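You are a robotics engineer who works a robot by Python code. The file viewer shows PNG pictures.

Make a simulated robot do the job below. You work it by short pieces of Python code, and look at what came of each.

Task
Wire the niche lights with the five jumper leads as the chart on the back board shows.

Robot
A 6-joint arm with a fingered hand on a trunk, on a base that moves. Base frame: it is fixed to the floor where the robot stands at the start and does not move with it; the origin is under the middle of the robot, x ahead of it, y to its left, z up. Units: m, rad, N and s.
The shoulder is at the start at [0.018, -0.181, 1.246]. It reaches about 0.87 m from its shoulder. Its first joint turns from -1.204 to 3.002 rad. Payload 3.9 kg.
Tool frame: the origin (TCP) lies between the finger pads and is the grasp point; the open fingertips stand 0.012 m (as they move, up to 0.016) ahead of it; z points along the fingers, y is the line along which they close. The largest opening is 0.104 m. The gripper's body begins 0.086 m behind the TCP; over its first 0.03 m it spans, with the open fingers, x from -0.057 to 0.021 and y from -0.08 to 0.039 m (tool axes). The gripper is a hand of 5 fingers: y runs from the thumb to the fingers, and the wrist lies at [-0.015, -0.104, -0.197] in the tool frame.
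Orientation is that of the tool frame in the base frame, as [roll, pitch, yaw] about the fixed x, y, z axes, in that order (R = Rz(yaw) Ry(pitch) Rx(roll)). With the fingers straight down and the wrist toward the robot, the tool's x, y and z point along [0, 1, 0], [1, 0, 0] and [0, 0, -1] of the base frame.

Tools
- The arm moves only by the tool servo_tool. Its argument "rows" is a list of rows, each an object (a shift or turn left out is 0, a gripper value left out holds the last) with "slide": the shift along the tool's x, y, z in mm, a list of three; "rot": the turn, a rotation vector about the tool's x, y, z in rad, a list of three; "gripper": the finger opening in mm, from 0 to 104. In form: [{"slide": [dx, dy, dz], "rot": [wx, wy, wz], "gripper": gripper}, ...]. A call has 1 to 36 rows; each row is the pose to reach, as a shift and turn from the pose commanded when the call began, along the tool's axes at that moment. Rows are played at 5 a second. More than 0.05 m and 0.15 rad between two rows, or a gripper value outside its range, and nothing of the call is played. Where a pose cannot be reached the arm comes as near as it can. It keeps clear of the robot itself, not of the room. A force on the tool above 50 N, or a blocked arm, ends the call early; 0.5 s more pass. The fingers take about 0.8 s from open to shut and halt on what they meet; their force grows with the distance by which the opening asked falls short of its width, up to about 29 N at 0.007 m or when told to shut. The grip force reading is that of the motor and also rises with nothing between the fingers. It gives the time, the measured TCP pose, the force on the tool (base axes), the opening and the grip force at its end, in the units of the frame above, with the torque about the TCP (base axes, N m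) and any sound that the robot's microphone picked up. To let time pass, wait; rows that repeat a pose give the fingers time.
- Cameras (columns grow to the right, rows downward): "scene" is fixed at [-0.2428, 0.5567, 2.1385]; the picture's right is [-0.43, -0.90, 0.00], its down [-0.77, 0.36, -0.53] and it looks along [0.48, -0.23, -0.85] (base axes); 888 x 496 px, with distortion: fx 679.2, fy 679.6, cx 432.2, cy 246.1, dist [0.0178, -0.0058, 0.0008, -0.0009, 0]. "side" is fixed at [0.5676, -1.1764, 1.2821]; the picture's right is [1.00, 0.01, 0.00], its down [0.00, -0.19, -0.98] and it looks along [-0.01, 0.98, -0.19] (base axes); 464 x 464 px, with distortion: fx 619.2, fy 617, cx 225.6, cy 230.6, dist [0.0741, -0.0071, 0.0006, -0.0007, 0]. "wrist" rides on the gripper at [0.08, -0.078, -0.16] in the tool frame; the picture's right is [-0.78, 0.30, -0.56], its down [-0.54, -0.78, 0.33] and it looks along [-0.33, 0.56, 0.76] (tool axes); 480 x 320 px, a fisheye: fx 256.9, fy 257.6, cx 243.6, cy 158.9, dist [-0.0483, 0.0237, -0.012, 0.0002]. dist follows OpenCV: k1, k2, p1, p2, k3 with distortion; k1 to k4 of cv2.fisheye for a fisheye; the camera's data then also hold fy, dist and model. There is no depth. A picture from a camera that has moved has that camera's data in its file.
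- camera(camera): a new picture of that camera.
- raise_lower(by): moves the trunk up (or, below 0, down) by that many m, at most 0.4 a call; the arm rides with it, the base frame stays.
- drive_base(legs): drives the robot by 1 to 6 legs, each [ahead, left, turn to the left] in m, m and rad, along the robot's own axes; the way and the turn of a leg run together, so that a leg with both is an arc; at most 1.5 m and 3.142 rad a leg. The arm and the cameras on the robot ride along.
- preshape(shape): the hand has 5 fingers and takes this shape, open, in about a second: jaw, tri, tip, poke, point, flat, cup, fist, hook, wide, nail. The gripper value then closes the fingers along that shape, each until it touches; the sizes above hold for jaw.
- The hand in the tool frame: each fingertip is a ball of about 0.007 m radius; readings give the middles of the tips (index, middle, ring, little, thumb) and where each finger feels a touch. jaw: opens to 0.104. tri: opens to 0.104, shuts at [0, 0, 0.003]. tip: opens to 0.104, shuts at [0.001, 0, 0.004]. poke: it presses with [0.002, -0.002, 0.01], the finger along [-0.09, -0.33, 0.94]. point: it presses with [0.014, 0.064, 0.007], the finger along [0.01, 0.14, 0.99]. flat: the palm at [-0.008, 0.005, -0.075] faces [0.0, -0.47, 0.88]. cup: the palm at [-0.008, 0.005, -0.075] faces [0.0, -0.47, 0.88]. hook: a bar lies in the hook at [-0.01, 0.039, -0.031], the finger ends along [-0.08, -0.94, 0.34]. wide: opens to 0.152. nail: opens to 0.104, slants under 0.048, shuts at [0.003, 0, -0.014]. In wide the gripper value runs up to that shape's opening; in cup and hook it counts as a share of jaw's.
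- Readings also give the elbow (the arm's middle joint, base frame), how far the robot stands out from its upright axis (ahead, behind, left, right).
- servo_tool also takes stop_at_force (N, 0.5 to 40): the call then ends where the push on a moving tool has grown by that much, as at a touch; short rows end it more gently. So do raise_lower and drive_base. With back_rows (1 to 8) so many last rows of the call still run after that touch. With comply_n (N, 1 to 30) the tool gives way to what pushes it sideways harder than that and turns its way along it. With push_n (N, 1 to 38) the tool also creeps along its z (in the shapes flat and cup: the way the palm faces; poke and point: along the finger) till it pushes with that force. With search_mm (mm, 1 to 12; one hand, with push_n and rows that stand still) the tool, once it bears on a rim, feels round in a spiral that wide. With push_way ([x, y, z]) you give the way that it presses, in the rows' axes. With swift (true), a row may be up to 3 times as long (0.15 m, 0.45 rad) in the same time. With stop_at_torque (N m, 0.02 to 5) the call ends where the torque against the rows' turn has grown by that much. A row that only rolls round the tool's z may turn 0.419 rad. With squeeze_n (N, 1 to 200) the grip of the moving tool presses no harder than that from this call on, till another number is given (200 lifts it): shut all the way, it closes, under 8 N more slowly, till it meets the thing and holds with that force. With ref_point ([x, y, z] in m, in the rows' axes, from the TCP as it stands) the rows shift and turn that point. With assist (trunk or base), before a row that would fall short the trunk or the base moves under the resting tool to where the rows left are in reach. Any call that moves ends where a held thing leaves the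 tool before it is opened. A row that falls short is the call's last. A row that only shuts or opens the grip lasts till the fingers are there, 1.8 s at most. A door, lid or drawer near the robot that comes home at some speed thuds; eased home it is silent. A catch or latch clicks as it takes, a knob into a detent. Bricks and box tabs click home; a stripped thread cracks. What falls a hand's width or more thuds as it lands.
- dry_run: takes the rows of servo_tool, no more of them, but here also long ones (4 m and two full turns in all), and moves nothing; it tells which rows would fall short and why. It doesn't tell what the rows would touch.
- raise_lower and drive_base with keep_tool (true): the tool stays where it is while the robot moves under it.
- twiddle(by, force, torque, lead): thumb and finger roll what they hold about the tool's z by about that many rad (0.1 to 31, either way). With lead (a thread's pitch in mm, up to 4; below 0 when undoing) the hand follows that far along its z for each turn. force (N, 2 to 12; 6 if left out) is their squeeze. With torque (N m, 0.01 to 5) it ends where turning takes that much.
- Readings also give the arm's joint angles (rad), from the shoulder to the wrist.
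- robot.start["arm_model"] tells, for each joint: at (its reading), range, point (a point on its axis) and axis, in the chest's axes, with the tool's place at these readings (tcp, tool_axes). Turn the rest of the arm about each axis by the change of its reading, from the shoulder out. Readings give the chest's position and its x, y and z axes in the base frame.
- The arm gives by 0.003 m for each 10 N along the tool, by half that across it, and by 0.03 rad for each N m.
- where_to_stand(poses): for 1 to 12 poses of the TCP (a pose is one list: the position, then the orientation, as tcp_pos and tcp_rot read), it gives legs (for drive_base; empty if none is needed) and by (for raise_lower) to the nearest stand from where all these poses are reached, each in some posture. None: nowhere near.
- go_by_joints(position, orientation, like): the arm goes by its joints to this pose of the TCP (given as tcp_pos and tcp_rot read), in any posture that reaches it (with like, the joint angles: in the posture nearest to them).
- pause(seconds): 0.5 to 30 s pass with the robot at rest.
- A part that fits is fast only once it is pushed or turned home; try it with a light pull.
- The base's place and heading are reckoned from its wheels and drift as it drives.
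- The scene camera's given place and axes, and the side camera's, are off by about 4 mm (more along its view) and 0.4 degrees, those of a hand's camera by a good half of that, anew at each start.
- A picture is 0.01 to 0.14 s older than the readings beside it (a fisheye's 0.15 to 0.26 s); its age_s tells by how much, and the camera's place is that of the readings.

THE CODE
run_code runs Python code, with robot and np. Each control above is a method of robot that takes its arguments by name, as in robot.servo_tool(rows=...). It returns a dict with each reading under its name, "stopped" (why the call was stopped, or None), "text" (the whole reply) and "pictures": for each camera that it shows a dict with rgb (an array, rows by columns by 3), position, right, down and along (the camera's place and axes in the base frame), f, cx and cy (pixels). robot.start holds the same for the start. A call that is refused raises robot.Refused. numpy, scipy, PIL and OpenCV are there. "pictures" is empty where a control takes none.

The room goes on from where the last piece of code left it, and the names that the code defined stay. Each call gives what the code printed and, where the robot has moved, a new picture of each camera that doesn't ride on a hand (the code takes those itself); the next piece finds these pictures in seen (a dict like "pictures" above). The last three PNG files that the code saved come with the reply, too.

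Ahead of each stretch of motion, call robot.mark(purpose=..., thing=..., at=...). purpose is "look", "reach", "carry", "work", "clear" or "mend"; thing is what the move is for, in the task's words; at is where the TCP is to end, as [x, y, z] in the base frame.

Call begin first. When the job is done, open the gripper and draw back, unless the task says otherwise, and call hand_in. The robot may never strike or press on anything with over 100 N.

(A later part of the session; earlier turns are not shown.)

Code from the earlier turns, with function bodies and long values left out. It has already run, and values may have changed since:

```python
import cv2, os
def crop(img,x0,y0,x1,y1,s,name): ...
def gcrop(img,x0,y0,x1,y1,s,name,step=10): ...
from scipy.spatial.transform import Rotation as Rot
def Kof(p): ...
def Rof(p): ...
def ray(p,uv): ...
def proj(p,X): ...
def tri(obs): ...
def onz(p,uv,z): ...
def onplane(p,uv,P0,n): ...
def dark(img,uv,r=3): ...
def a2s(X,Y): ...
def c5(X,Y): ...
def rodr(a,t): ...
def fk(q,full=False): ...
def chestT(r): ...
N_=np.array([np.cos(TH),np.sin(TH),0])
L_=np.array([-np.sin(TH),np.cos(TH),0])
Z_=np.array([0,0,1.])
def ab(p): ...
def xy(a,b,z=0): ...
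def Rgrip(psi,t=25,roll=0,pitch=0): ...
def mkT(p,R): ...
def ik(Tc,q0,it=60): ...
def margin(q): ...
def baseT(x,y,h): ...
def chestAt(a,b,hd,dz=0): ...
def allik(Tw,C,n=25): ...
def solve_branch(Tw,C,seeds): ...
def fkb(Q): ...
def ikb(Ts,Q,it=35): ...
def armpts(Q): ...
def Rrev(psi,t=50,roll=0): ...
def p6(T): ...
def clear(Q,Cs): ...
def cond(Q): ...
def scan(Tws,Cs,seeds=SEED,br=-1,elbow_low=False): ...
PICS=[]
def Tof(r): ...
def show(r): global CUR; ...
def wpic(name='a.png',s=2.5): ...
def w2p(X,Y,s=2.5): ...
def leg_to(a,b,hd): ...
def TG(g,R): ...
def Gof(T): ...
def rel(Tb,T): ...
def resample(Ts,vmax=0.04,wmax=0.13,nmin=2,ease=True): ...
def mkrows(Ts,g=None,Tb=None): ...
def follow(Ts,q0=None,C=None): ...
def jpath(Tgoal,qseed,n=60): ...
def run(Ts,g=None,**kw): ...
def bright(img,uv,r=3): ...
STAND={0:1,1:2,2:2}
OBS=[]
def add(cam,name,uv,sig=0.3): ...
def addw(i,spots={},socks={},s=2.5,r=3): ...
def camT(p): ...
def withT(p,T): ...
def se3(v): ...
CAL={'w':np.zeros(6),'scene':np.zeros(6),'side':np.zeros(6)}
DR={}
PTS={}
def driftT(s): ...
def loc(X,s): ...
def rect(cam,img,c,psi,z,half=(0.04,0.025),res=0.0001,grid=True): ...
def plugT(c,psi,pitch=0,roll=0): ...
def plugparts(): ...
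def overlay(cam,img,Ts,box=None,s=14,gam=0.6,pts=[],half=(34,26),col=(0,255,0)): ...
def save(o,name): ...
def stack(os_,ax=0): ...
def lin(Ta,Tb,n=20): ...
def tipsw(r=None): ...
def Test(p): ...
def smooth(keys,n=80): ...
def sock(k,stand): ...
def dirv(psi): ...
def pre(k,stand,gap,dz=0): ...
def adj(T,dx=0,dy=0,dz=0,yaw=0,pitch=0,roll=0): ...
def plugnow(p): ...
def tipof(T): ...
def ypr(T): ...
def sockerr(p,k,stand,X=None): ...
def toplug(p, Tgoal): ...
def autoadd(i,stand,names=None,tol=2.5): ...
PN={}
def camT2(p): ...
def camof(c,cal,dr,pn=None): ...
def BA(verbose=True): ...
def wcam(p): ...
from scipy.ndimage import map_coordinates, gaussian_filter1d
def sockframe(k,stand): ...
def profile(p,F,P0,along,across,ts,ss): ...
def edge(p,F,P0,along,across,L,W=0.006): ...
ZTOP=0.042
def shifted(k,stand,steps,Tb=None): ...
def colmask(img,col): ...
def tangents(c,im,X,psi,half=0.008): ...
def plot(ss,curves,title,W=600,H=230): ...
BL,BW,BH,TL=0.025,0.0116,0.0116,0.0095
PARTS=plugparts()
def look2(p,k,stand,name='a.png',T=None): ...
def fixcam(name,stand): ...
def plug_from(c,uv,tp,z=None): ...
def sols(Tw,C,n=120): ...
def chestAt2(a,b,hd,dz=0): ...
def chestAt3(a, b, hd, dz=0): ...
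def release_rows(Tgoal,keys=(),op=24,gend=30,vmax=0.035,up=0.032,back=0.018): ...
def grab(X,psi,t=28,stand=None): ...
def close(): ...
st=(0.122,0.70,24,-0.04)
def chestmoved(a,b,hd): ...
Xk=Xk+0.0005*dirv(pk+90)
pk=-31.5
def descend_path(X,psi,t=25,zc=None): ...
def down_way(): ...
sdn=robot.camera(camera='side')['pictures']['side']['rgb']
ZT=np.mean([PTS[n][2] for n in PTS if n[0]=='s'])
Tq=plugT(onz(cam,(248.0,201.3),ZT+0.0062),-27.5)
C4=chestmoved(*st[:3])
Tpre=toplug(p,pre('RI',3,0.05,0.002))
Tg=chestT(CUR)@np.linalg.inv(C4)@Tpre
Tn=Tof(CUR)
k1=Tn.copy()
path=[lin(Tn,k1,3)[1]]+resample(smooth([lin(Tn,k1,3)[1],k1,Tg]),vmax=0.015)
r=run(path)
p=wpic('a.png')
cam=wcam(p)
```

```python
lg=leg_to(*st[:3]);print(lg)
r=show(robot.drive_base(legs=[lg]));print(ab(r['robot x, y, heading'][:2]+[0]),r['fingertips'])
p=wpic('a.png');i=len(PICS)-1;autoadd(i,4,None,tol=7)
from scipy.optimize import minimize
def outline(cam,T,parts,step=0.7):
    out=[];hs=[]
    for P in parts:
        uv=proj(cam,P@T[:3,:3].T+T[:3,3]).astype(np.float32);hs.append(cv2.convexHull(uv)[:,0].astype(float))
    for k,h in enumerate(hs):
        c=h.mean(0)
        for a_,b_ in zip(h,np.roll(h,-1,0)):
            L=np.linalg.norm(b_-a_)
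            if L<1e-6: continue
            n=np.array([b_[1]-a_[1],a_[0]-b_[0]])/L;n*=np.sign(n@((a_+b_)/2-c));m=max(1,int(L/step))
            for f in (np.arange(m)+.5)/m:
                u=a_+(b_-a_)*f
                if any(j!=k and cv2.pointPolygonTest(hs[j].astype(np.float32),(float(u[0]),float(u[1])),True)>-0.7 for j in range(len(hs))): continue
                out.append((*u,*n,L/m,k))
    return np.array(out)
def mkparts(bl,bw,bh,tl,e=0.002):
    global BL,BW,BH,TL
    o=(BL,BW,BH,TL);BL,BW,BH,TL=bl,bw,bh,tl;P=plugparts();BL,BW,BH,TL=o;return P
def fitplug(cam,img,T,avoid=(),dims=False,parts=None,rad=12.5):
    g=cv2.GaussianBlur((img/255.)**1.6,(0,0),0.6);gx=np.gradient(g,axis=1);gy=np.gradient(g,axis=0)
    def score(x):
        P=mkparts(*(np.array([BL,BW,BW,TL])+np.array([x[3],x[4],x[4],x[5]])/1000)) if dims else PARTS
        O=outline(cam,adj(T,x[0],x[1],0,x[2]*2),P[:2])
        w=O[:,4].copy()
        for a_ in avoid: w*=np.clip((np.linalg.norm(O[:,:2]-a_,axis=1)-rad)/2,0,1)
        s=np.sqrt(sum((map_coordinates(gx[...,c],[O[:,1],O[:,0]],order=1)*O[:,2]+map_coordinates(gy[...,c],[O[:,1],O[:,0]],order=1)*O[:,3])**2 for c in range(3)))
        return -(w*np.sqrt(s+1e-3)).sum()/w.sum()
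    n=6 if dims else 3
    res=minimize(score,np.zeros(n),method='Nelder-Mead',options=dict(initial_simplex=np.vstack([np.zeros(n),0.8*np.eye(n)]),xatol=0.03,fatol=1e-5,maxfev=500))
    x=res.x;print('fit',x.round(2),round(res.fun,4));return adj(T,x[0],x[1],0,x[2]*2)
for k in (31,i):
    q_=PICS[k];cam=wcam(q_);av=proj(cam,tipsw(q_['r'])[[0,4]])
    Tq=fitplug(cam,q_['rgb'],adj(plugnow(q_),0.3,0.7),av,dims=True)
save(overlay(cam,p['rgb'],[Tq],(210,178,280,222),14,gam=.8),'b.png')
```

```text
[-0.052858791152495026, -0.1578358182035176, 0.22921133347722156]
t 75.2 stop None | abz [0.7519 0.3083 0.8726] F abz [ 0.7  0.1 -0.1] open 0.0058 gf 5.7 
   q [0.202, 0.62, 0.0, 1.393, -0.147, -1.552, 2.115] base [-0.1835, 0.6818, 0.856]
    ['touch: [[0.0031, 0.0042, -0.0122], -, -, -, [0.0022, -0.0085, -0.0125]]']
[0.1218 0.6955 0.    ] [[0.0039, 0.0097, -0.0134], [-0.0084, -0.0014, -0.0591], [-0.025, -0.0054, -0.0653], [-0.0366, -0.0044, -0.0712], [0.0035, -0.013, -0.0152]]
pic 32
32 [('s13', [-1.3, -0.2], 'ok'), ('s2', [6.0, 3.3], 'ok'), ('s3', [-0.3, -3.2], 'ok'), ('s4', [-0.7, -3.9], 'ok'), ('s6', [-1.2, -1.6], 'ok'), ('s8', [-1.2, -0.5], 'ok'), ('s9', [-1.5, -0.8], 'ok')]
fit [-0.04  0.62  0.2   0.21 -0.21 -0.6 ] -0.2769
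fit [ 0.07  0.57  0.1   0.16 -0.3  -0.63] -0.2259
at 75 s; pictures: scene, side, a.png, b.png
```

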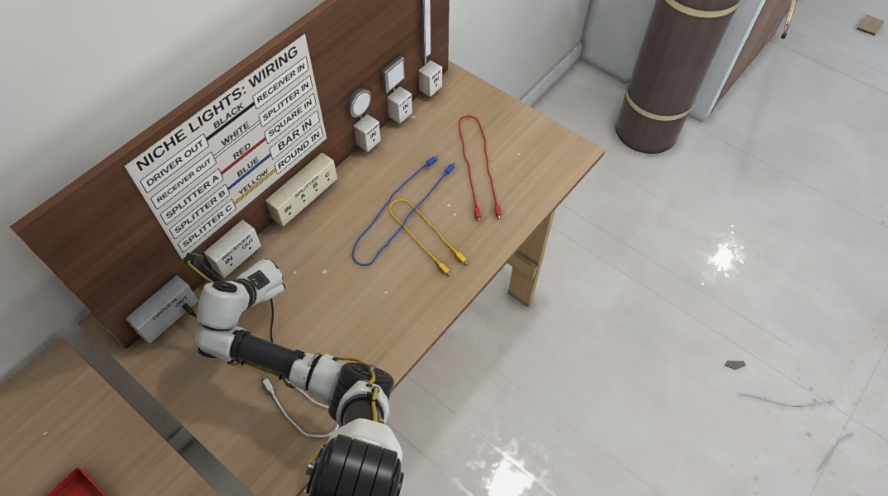

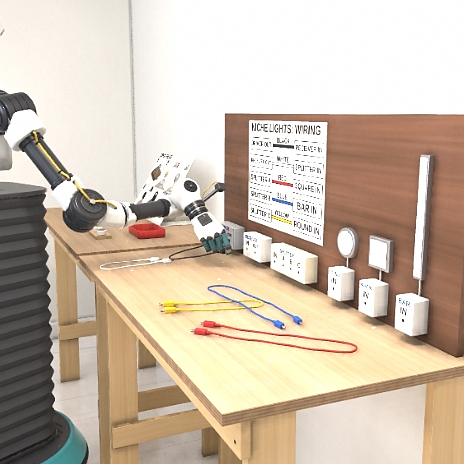

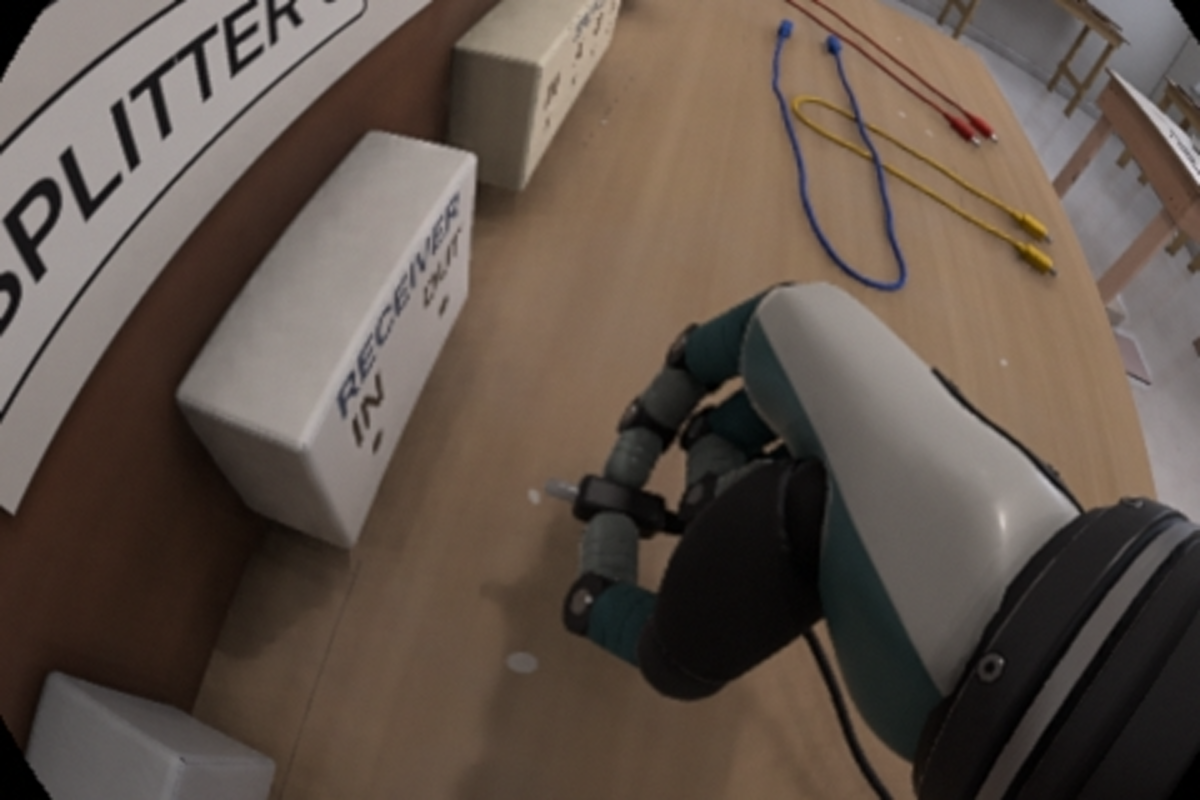

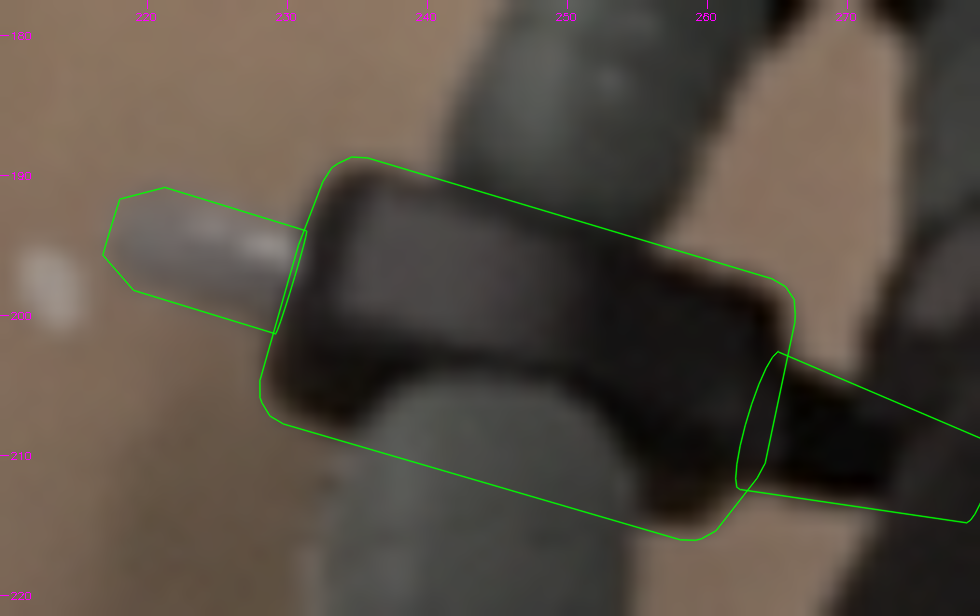

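```python
BL,BW,BH,TL=0.025,0.0112,0.0112,0.009;PARTS=plugparts()
HC=np.linalg.inv(camT(cam))@Tq
OBS[:]=[o for o in OBS if not(o[0]==32 and o[1] in('s2','s13'))]
add(32,'RI',dark(p['rgb'],w2p(377,441),5),0.2);add(32,'RO',dark(p['rgb'],w2p(443,306),4),0.2)
J=BA();ZT=np.mean([PTS[n][2] for n in PTS if n[0]=='s']);ZA=ZT+0.0056
print('axis over table at the grasp',(camT(wcam(PICS[30]))@HC)[2,3]-ZT)
sockerr(p,'RI',4)
def approach(p,k,stand,gap=0.003,dz=0.0):
    Tn=Tof(CUR);Tg=toplug(p,pre(k,stand,gap,dz));m=toplug(p,pre(k,stand,gap+0.016,dz))
    path=resample(smooth([Tn,m,Tg]),vmax=0.012);follow(path);return run(path)
r=approach(p,'RI',4)
p=wpic('b.png');i=len(PICS)-1;autoadd(i,4);J=BA(False);sockerr(p,'RI',4)
def look2(p,k,stand,name='a.png',T=None):
    cam=wcam(p);T=plugnow(p) if T is None else T
    sdn=robot.camera(camera='side')['pictures']['side']['rgb'];cs=camof('side',CAL,DR);p['side']=sdn
    c=proj(cs,(driftT(stand)@T)[:3,3]).astype(int);bx=(c[0]-16,c[1]-10,c[0]+14,c[1]+10)
    wb=(200,178,276,218)
    o1=stack([overlay(cam,p['rgb'],[T],wb,10,gam=.8,pts=[sock(k,stand)[0]]),overlay(cs,sdn,[driftT(stand)@T],bx,20,gam=1.2,pts=[PTS[k]])],1)
    o2=stack([gcrop((255*(p['rgb']/255.)**.8).astype(np.uint8),*wb,10,None),gcrop((255*(sdn/255.)**1.2).astype(np.uint8),*bx,20,None)],1)
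    save(stack([o1,o2]),name)
look2(p,'RI',4)
```

```text
scene rms 0.07 []; side rms 0.15 []; 0 rms 0.09 []; 1 rms 0.05 []; 2 rms 0.06 []; w0 rms 0.01 []; 3 rms 0.09 []; 6 rms 0.08 []; 20 rms 0.07 []; 21 rms 0.1 []; 23 rms 0.07 []; 24 rms 0.08 []; 27 rms 0.06 []; 28 rms 0.07 []; 30 rms 0.06 []; 31 rms 0.09 []; 32 rms 0.14 []; 
 {'w': array([-0.0024,  0.0015, -0.0003,  0.0002,  0.0002, -0.0012]), 'scene': array([ 0.0019, -0.0012, -0.0093, -0.002 ,  0.005 ,  0.013 ]), 'side': array([ 0.    , -0.0006,  0.0056,  0.0025, -0.0002, -0.005 ])} {1: array([ 0.0053, -0.009 ,  0.004 ]), 2: array([ 0.007 , -0.0177,  0.0063]), 3: array([ 0.0117, -0.0185,  0.0103]), 4: array([ 0.0089, -0.0151,  0.0089])}
table z 0.8387 socket z 0.8835
axis over table at the grasp 0.006231589435971685
socket from tip: ahead 51.0 left 3.5 up -0.4 mm; plug ypr [23.7 -0.4 -0.2] want 23.8
follow: err 0.0 margin 0.48 cond 0.087 self 0.088 room 0.086 maxstep 0.06 q_end [ 0.42  0.56  0.    1.1  -0.23 -1.42  2.05]
t 77.2 stop None | abz [0.8009 0.3144 0.8717] F abz [0.7 0.4 0.4] open 0.0058 gf 5.4 
   q [0.408, 0.557, 0.0, 1.126, -0.239, -1.433, 2.054] base [-0.1835, 0.6818, 0.856]
    ['touch: [[0.0027, 0.0047, -0.0117], -, -, -, [0.0033, -0.008, -0.0131]]', "joints allow a turn about the tool's z of: [1.047, -1.745]"]
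   end err mm [ 0.9  3.5 -0.4] deg [-0.14  0.21 -0.16]
pic 33
33 [('s13', [0.5, 0.6], 'ok'), ('s6', [0.9, 1.4], 'ok'), ('s8', [0.3, 0.5], 'ok'), ('s9', [0.5, 0.4], 'ok')]
table z 0.8387 socket z 0.8836
socket from tip: ahead 2.2 left -1.7 up 0.5 mm; plug ypr [23.9  0.3 -0.2] want 23.8
at 77 s; pictures: scene, side, b.png, a.png
```

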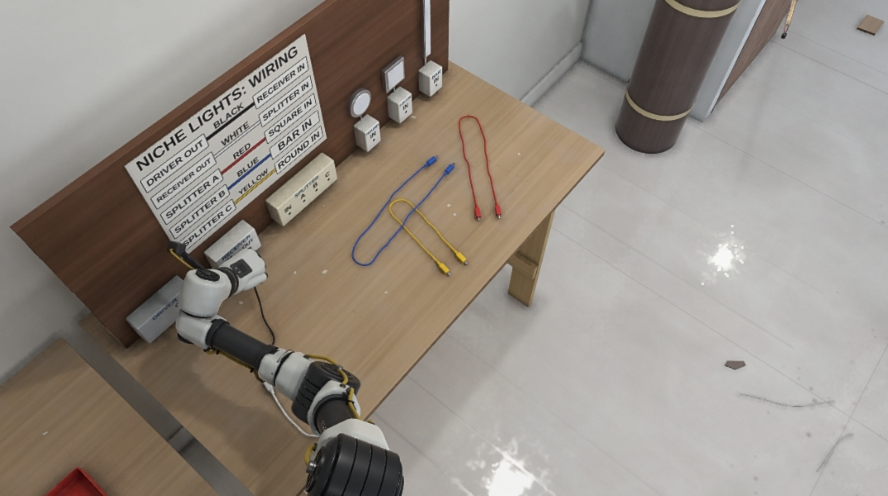

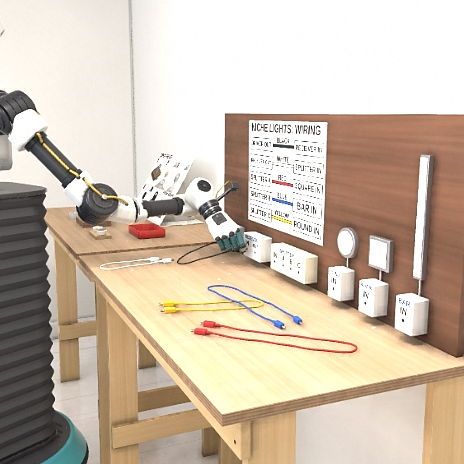

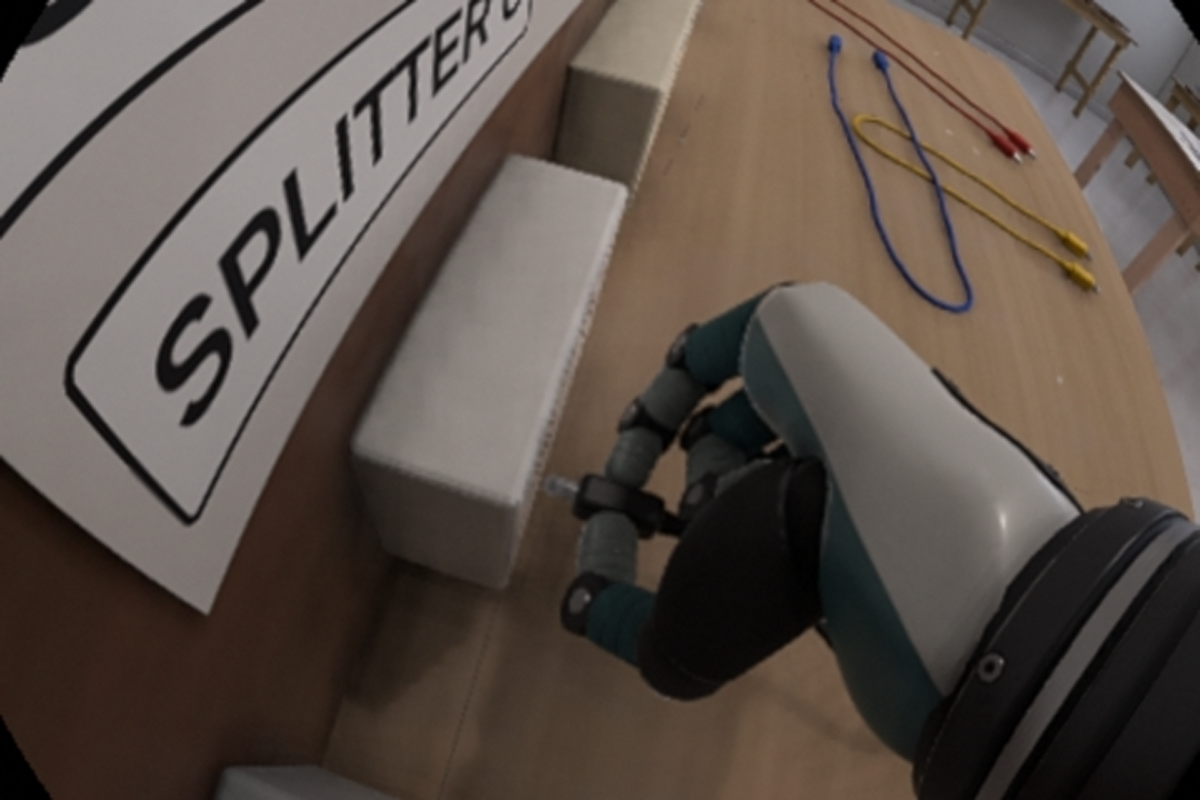

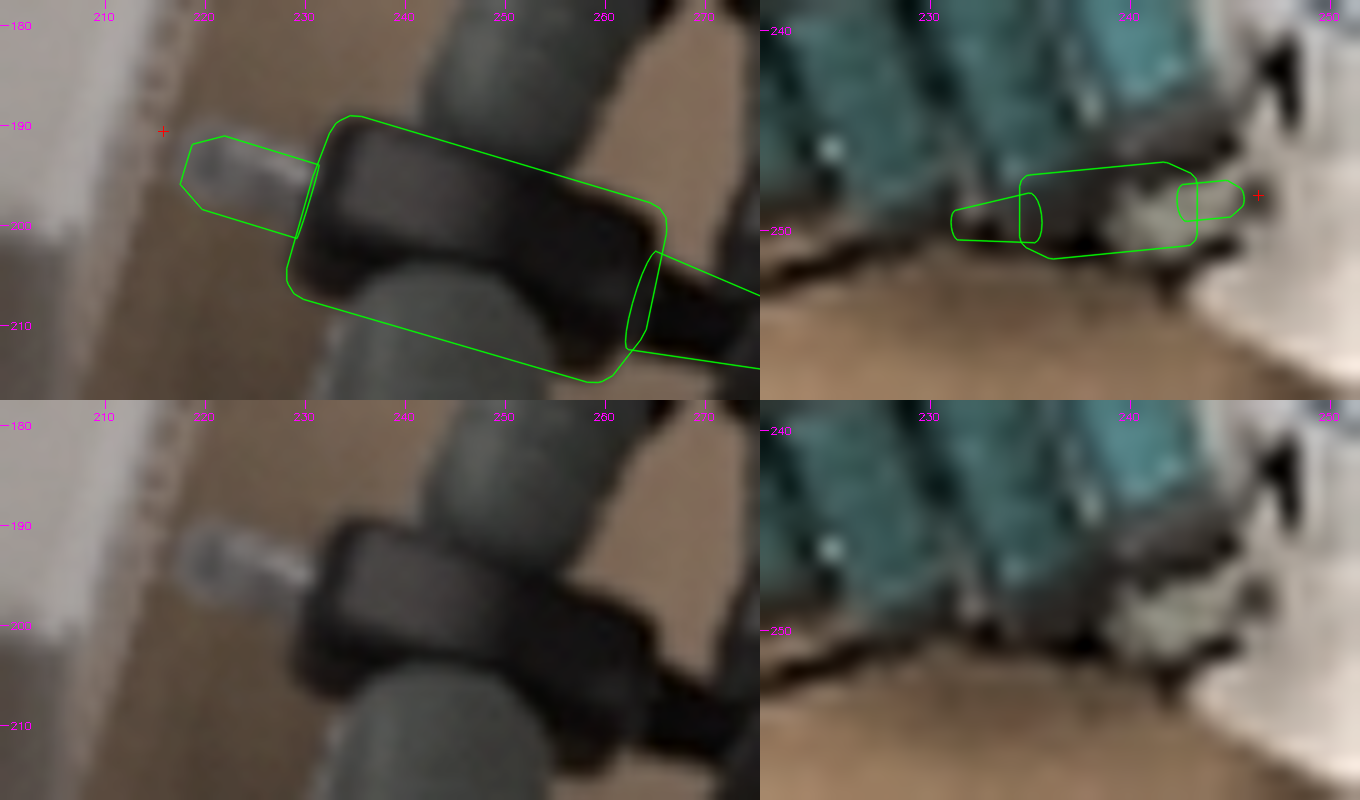

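```python
def boxview(ps_,k,stand,name='c.png',off=0.0,half=0.1):
    F=sockframe(k,stand);outs=[]
    for p in ps_:
        outs.append(rect(wcam(p),p['rgb'],F[:3,3]+off*F[:3,1],sock(k,stand)[1]+90,F[2,3]+ZTOP,half=(half,0.045),res=0.0002))
    save(stack(outs),name)
def edgefix(pr,pj,k,stand,yl,yr,apply=True):
    """carry the pose from picture pr (socket in plain view) to pj by the box's two top end edges"""
    F=sockframe(k,stand);out=[]
    for p in (pr,pj):
        out.append([y+edge(p,F,[0.021,y,ZTOP],[1,0,0],[0,1,0],0.012) for y in (yl,yr)])
    out=np.array(out);d=out[1]-out[0]
    c=np.linalg.inv(F)@np.r_[wcam(pj)['position'],1];h=c[2]-ZTOP
    A=np.array([[-1,-(y-c[1])/h] for y in out[0]])
    W=np.vstack([A/0.00012,np.eye(2)/0.001]);x=np.linalg.lstsq(W,np.r_[d/0.00012,0,0],rcond=None)[0]
    print('edges',(out*1000).round(2).tolist(),'camera really: left %.2f up %.2f mm'%tuple(x*1000))
    if apply:
        j=[n for n,q in enumerate(PICS) if q is pj][0];T=camT(wcam(pj));T[:3,3]+=x[0]*F[:3,1]+x[1]*Z_
        D=np.linalg.inv(pj['C']@se3(CAL['w']))@T;PN[j]=np.r_[D[:3,3],Rot.from_matrix(D[:3,:3]).as_rotvec()]
boxview([PICS[32],PICS[33]],'RI',4,off=-0.025)
edgefix(PICS[32],PICS[33],'RI',4,0.028,-0.082)
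p=PICS[33];cam=wcam(p);av=proj(cam,tipsw()[[0,4]])
Tq=fitplug(cam,p['rgb'],plugnow(p),av);HC=np.linalg.inv(camT(cam))@Tq
sockerr(p,'RI',4);look2(p,'RI',4)
```

```text
edges [[26.51, -83.91], [28.23, -82.96]] camera really: left -1.98 up -0.77 mm
fit [ 0.24 -0.03 -0.94] -0.195
socket from tip: ahead 2.0 left 1.0 up 1.2 mm; plug ypr [22.   0.3 -0.2] want 23.8
at 77 s; pictures: c.png, a.png
```

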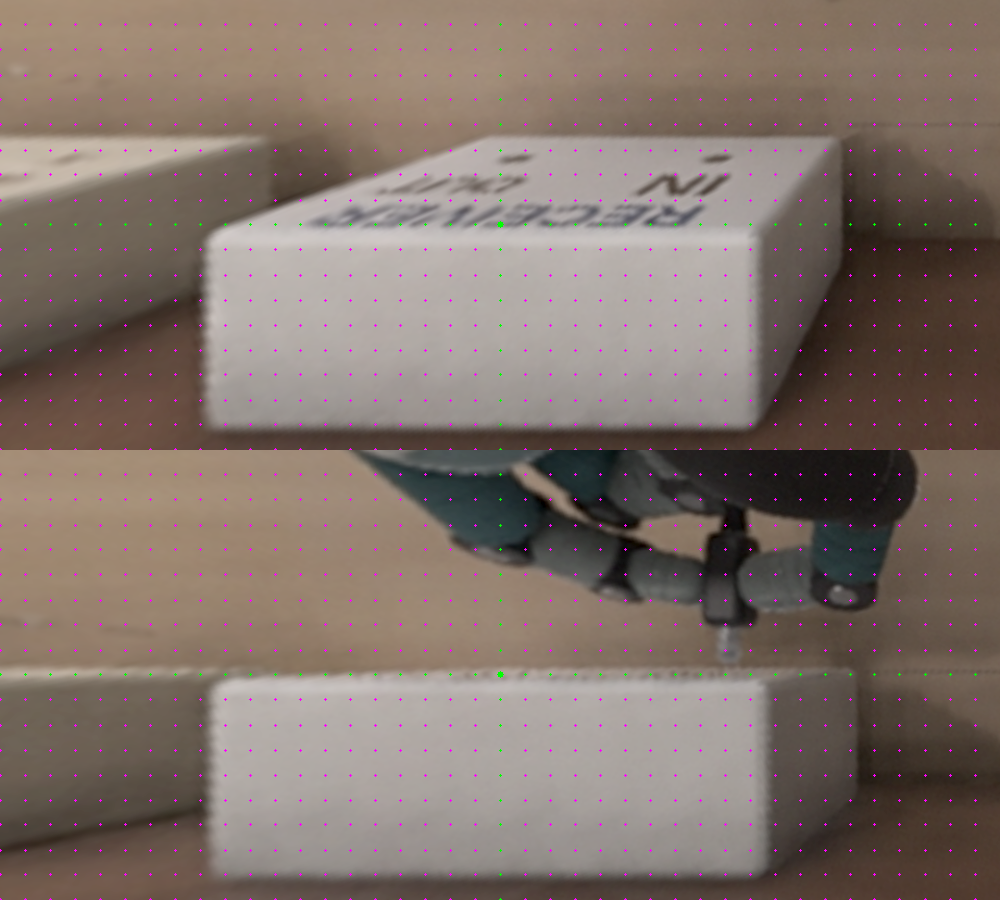

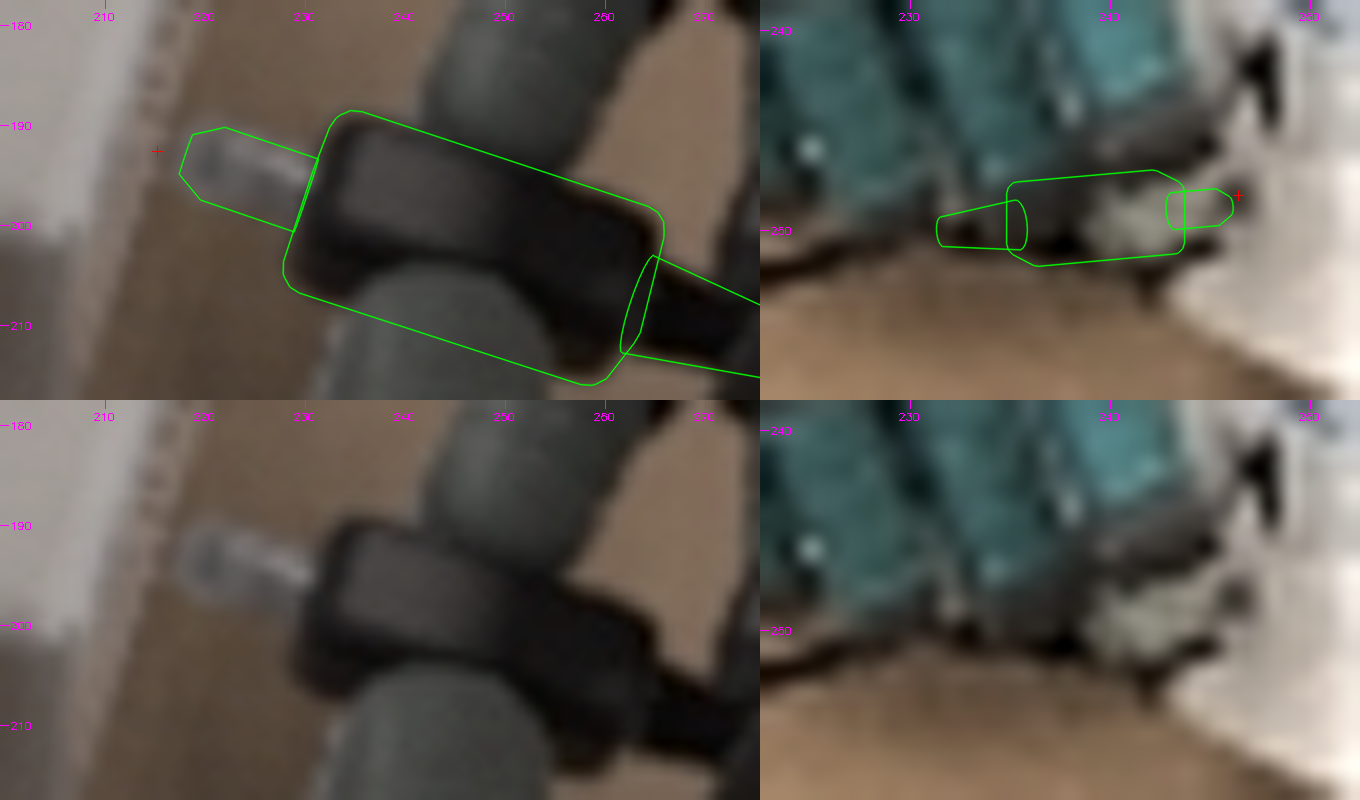

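```python
Tg=toplug(p,pre('RI',4,0.0015,-0.0003));Tn=Tof(CUR)
path=[Tg]+shifted('RI',4,[(2,0,0),(4,0,0),(5.5,0,0)],Tg)
robot.mark(purpose="work",thing="black lead's second plug into RECEIVER IN",at=[float(x) for x in Tg[:3,3]+0.011*N_])
r=run(path,stop_at_force=7,squeeze_n=18);print(r['fingertips'])
p=wpic(None);i=len(PICS)-1;STAND[i]=4;edgefix(PICS[32],p,'RI',4,0.028,-0.082);sockerr(p,'RI',4)
cam=wcam(p);Tq=fitplug(cam,p['rgb'],plugnow(p),proj(cam,tipsw()[[0,4]]))
look2(p,'RI',4)
```

```text
t 78.6 stop None | abz [0.806  0.3132 0.8734] F abz [-1.3  0.8 -0.2] open 0.006 gf 15.1 
   q [0.421, 0.562, 0.0, 1.114, -0.223, -1.414, 2.019] base [-0.1836, 0.6817, 0.856]
    ['touch: [[0.0016, 0.0043, -0.0103], -, -, -, [0.0014, -0.008, -0.012]]', "joints allow a turn about the tool's z of: [0.873, -1.745]"]
   end err mm [-0.8 -1.5  0.7] deg [ 0.11 -0.05  0.17]
[[0.005, 0.009, -0.0136], [-0.0084, -0.0014, -0.0591], [-0.025, -0.0054, -0.0653], [-0.0366, -0.0044, -0.0712], [0.0035, -0.014, -0.0153]]
pic 34
edges [[26.51, -83.91], [28.57, -82.25]] camera really: left -2.16 up -0.37 mm
socket from tip: ahead -3.2 left 0.5 up -1.0 mm; plug ypr [23.7 -0.1  0.3] want 23.8
fit [-0.55  0.36  0.98] -0.2145
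at 79 s; pictures: scene, side, a.png
```

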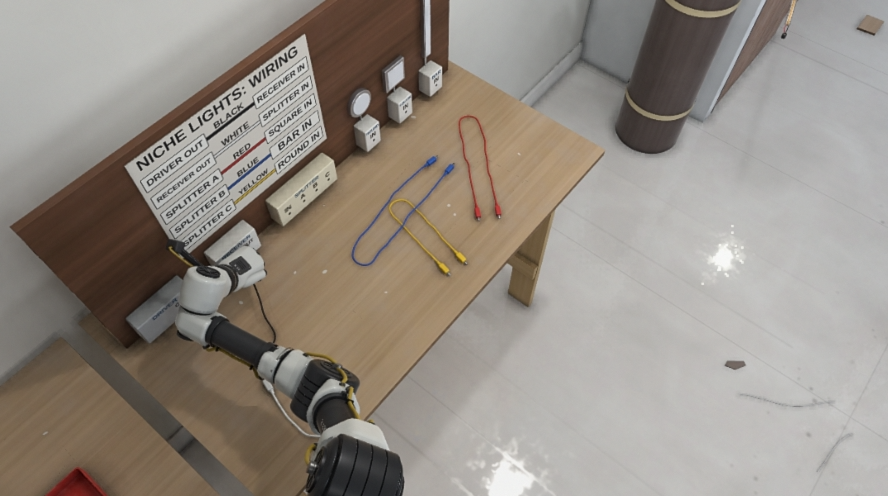

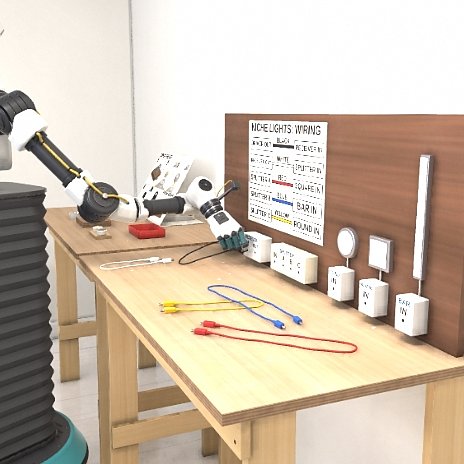

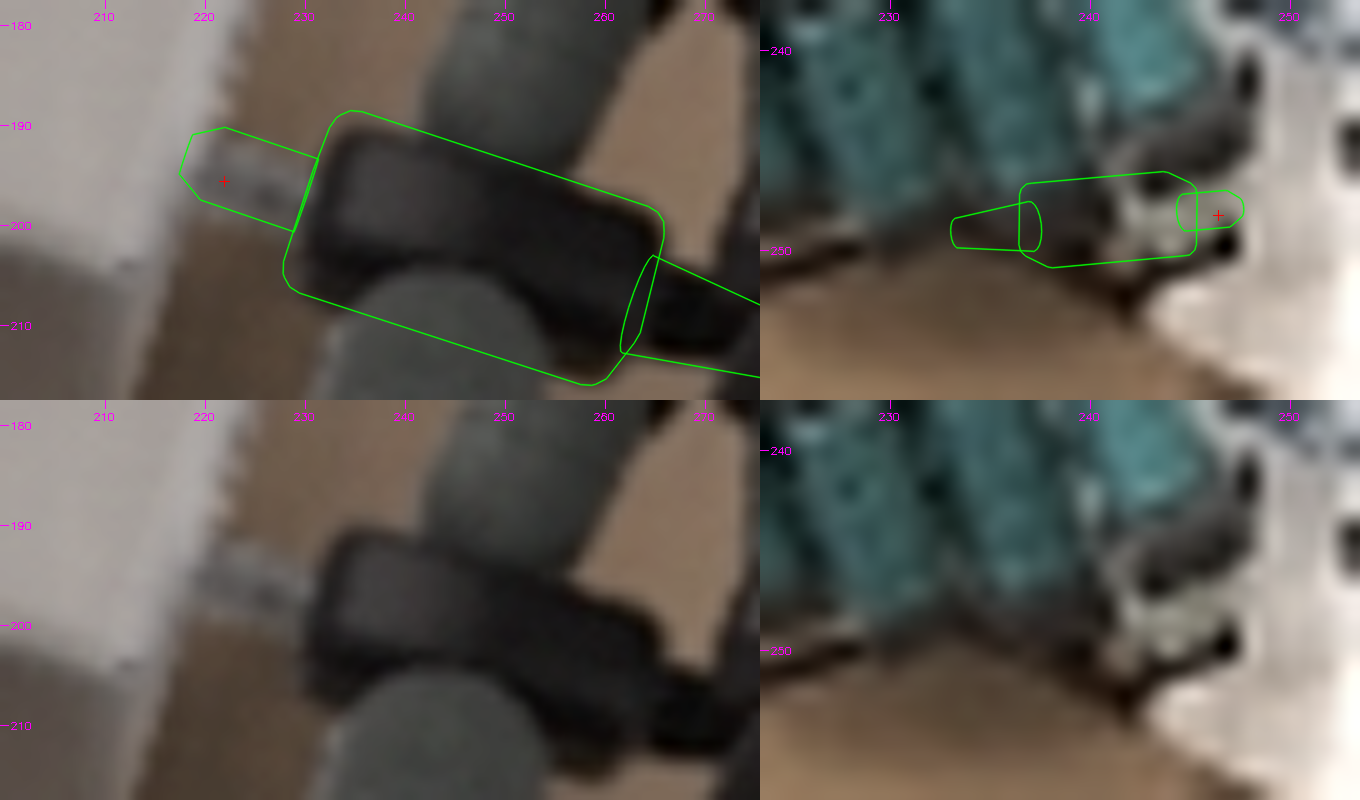

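```python
path=shifted('RI',4,[(2,0.5,-0.4),(4,0.8,-0.6),(6,0.8,-0.6),(8,0.8,-0.6),(10,0.8,-0.6),(12,0.8,-0.6)])
r=run(path,stop_at_force=12,squeeze_n=20);print(r['fingertips'])
p=wpic(None);i=len(PICS)-1;STAND[i]=4;edgefix(PICS[32],p,'RI',4,0.028,-0.082);sockerr(p,'RI',4)
cam=wcam(p);Tq=fitplug(cam,p['rgb'],adj(plugnow(p),-1),proj(cam,tipsw()[[0,4]]))
look2(p,'RI',4)
```

```text
t 80.2 stop None | abz [0.8136 0.3137 0.8716] F abz [-9.4  0.3  0.2] open 0.0056 gf 20.6 
   q [0.468, 0.548, 0.0, 1.04, -0.244, -1.382, 2.011] base [-0.1835, 0.6817, 0.856]
    ['touch: [[0.0021, 0.0041, -0.0095], -, -, -, [0.0005, -0.0083, -0.0125]]', "joints allow a turn about the tool's z of: [0.698, -1.745]", 'heard: snap']
   end err mm [-4.4 -0.1 -1.2] deg [-0.05 -0.11  0.11]
[[0.0048, 0.0075, -0.0131], [-0.0084, -0.0014, -0.0591], [-0.025, -0.0054, -0.0653], [-0.0366, -0.0044, -0.0712], [0.0019, -0.0133, -0.0144]]
pic 35
edges [[26.51, -83.91], [28.8, -81.58]] camera really: left -2.20 up 0.11 mm
socket from tip: ahead -10.9 left 0.6 up -0.2 mm; plug ypr [23.6 -0.2  0.2] want 23.8
fit [-1.42 -0.09  1.46] -0.1762
at 80 s; pictures: scene, side, a.png
```

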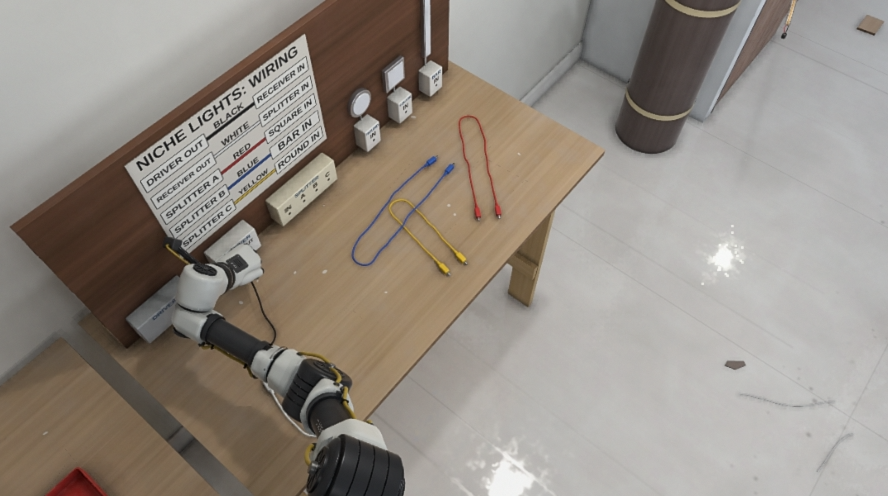

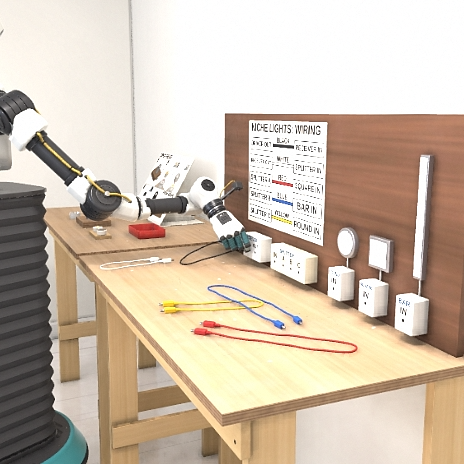

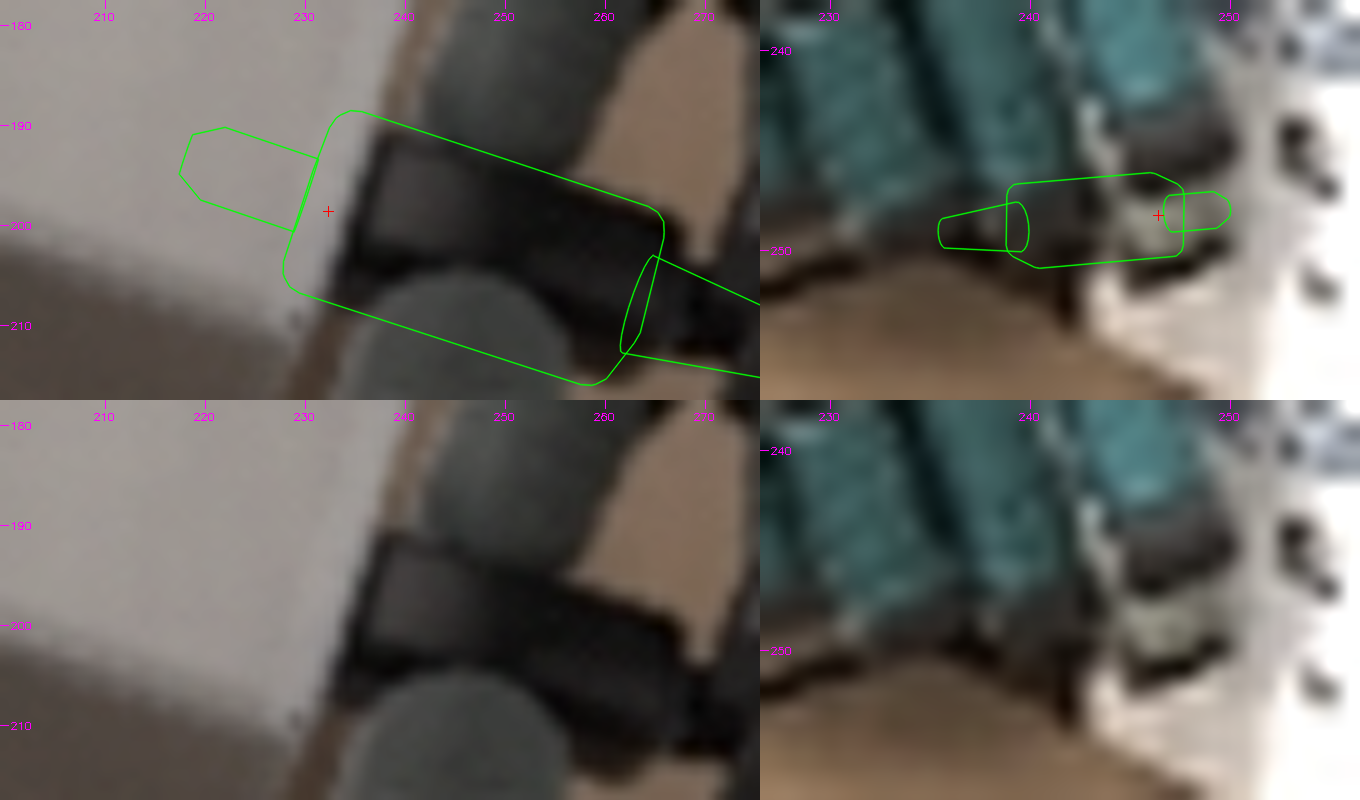

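```python
def pull(k,stand,to=3.5,lat=0,up=0):
    F=-np.array(CUR['wrist_force'])@N_;d=(F+to)*0.56
    pth=shifted(k,stand,[(-d*f,lat*f,up*f) for f in (0.4,0.75,1)])
    robot.mark(purpose="work",thing="light pull on the plug in "+LABEL[k],at=[float(x) for x in np.array(CUR['tcp_pos'])-0.002*N_])
    return run(pth)
LABEL=dict(DO='DRIVER OUT',RI='RECEIVER IN',RO='RECEIVER OUT',SI='SPLITTER IN',A='SPLITTER A',B='SPLITTER B',C='SPLITTER C',ROUND='ROUND IN',SQUARE='SQUARE IN',BAR='BAR IN')
r=pull('RI',4)
p=wpic('b.png');STAND[len(PICS)-1]=4;look2(p,'RI',4)
sdn=p['side'];gcrop(sdn,90,230,260,290,7,'c.png')
```

```text
t 81.3 stop None | abz [0.8118 0.3149 0.8723] F abz [0.6 1.  1.3] open 0.0053 gf 15.9 
   q [0.445, 0.553, 0.0, 1.075, -0.236, -1.395, 2.014] base [-0.1834, 0.6818, 0.856]
    ['touch: [[0.0021, 0.0051, -0.0126], -, -, -, [0.0027, -0.0082, -0.0118]]', "joints allow a turn about the tool's z of: [0.873, -1.745]"]
   end err mm [5.4 1.1 0.7] deg [ 0.13  0.11 -0.16]
pic 36
at 82 s; pictures: scene, side, b.png, a.png, c.png
```

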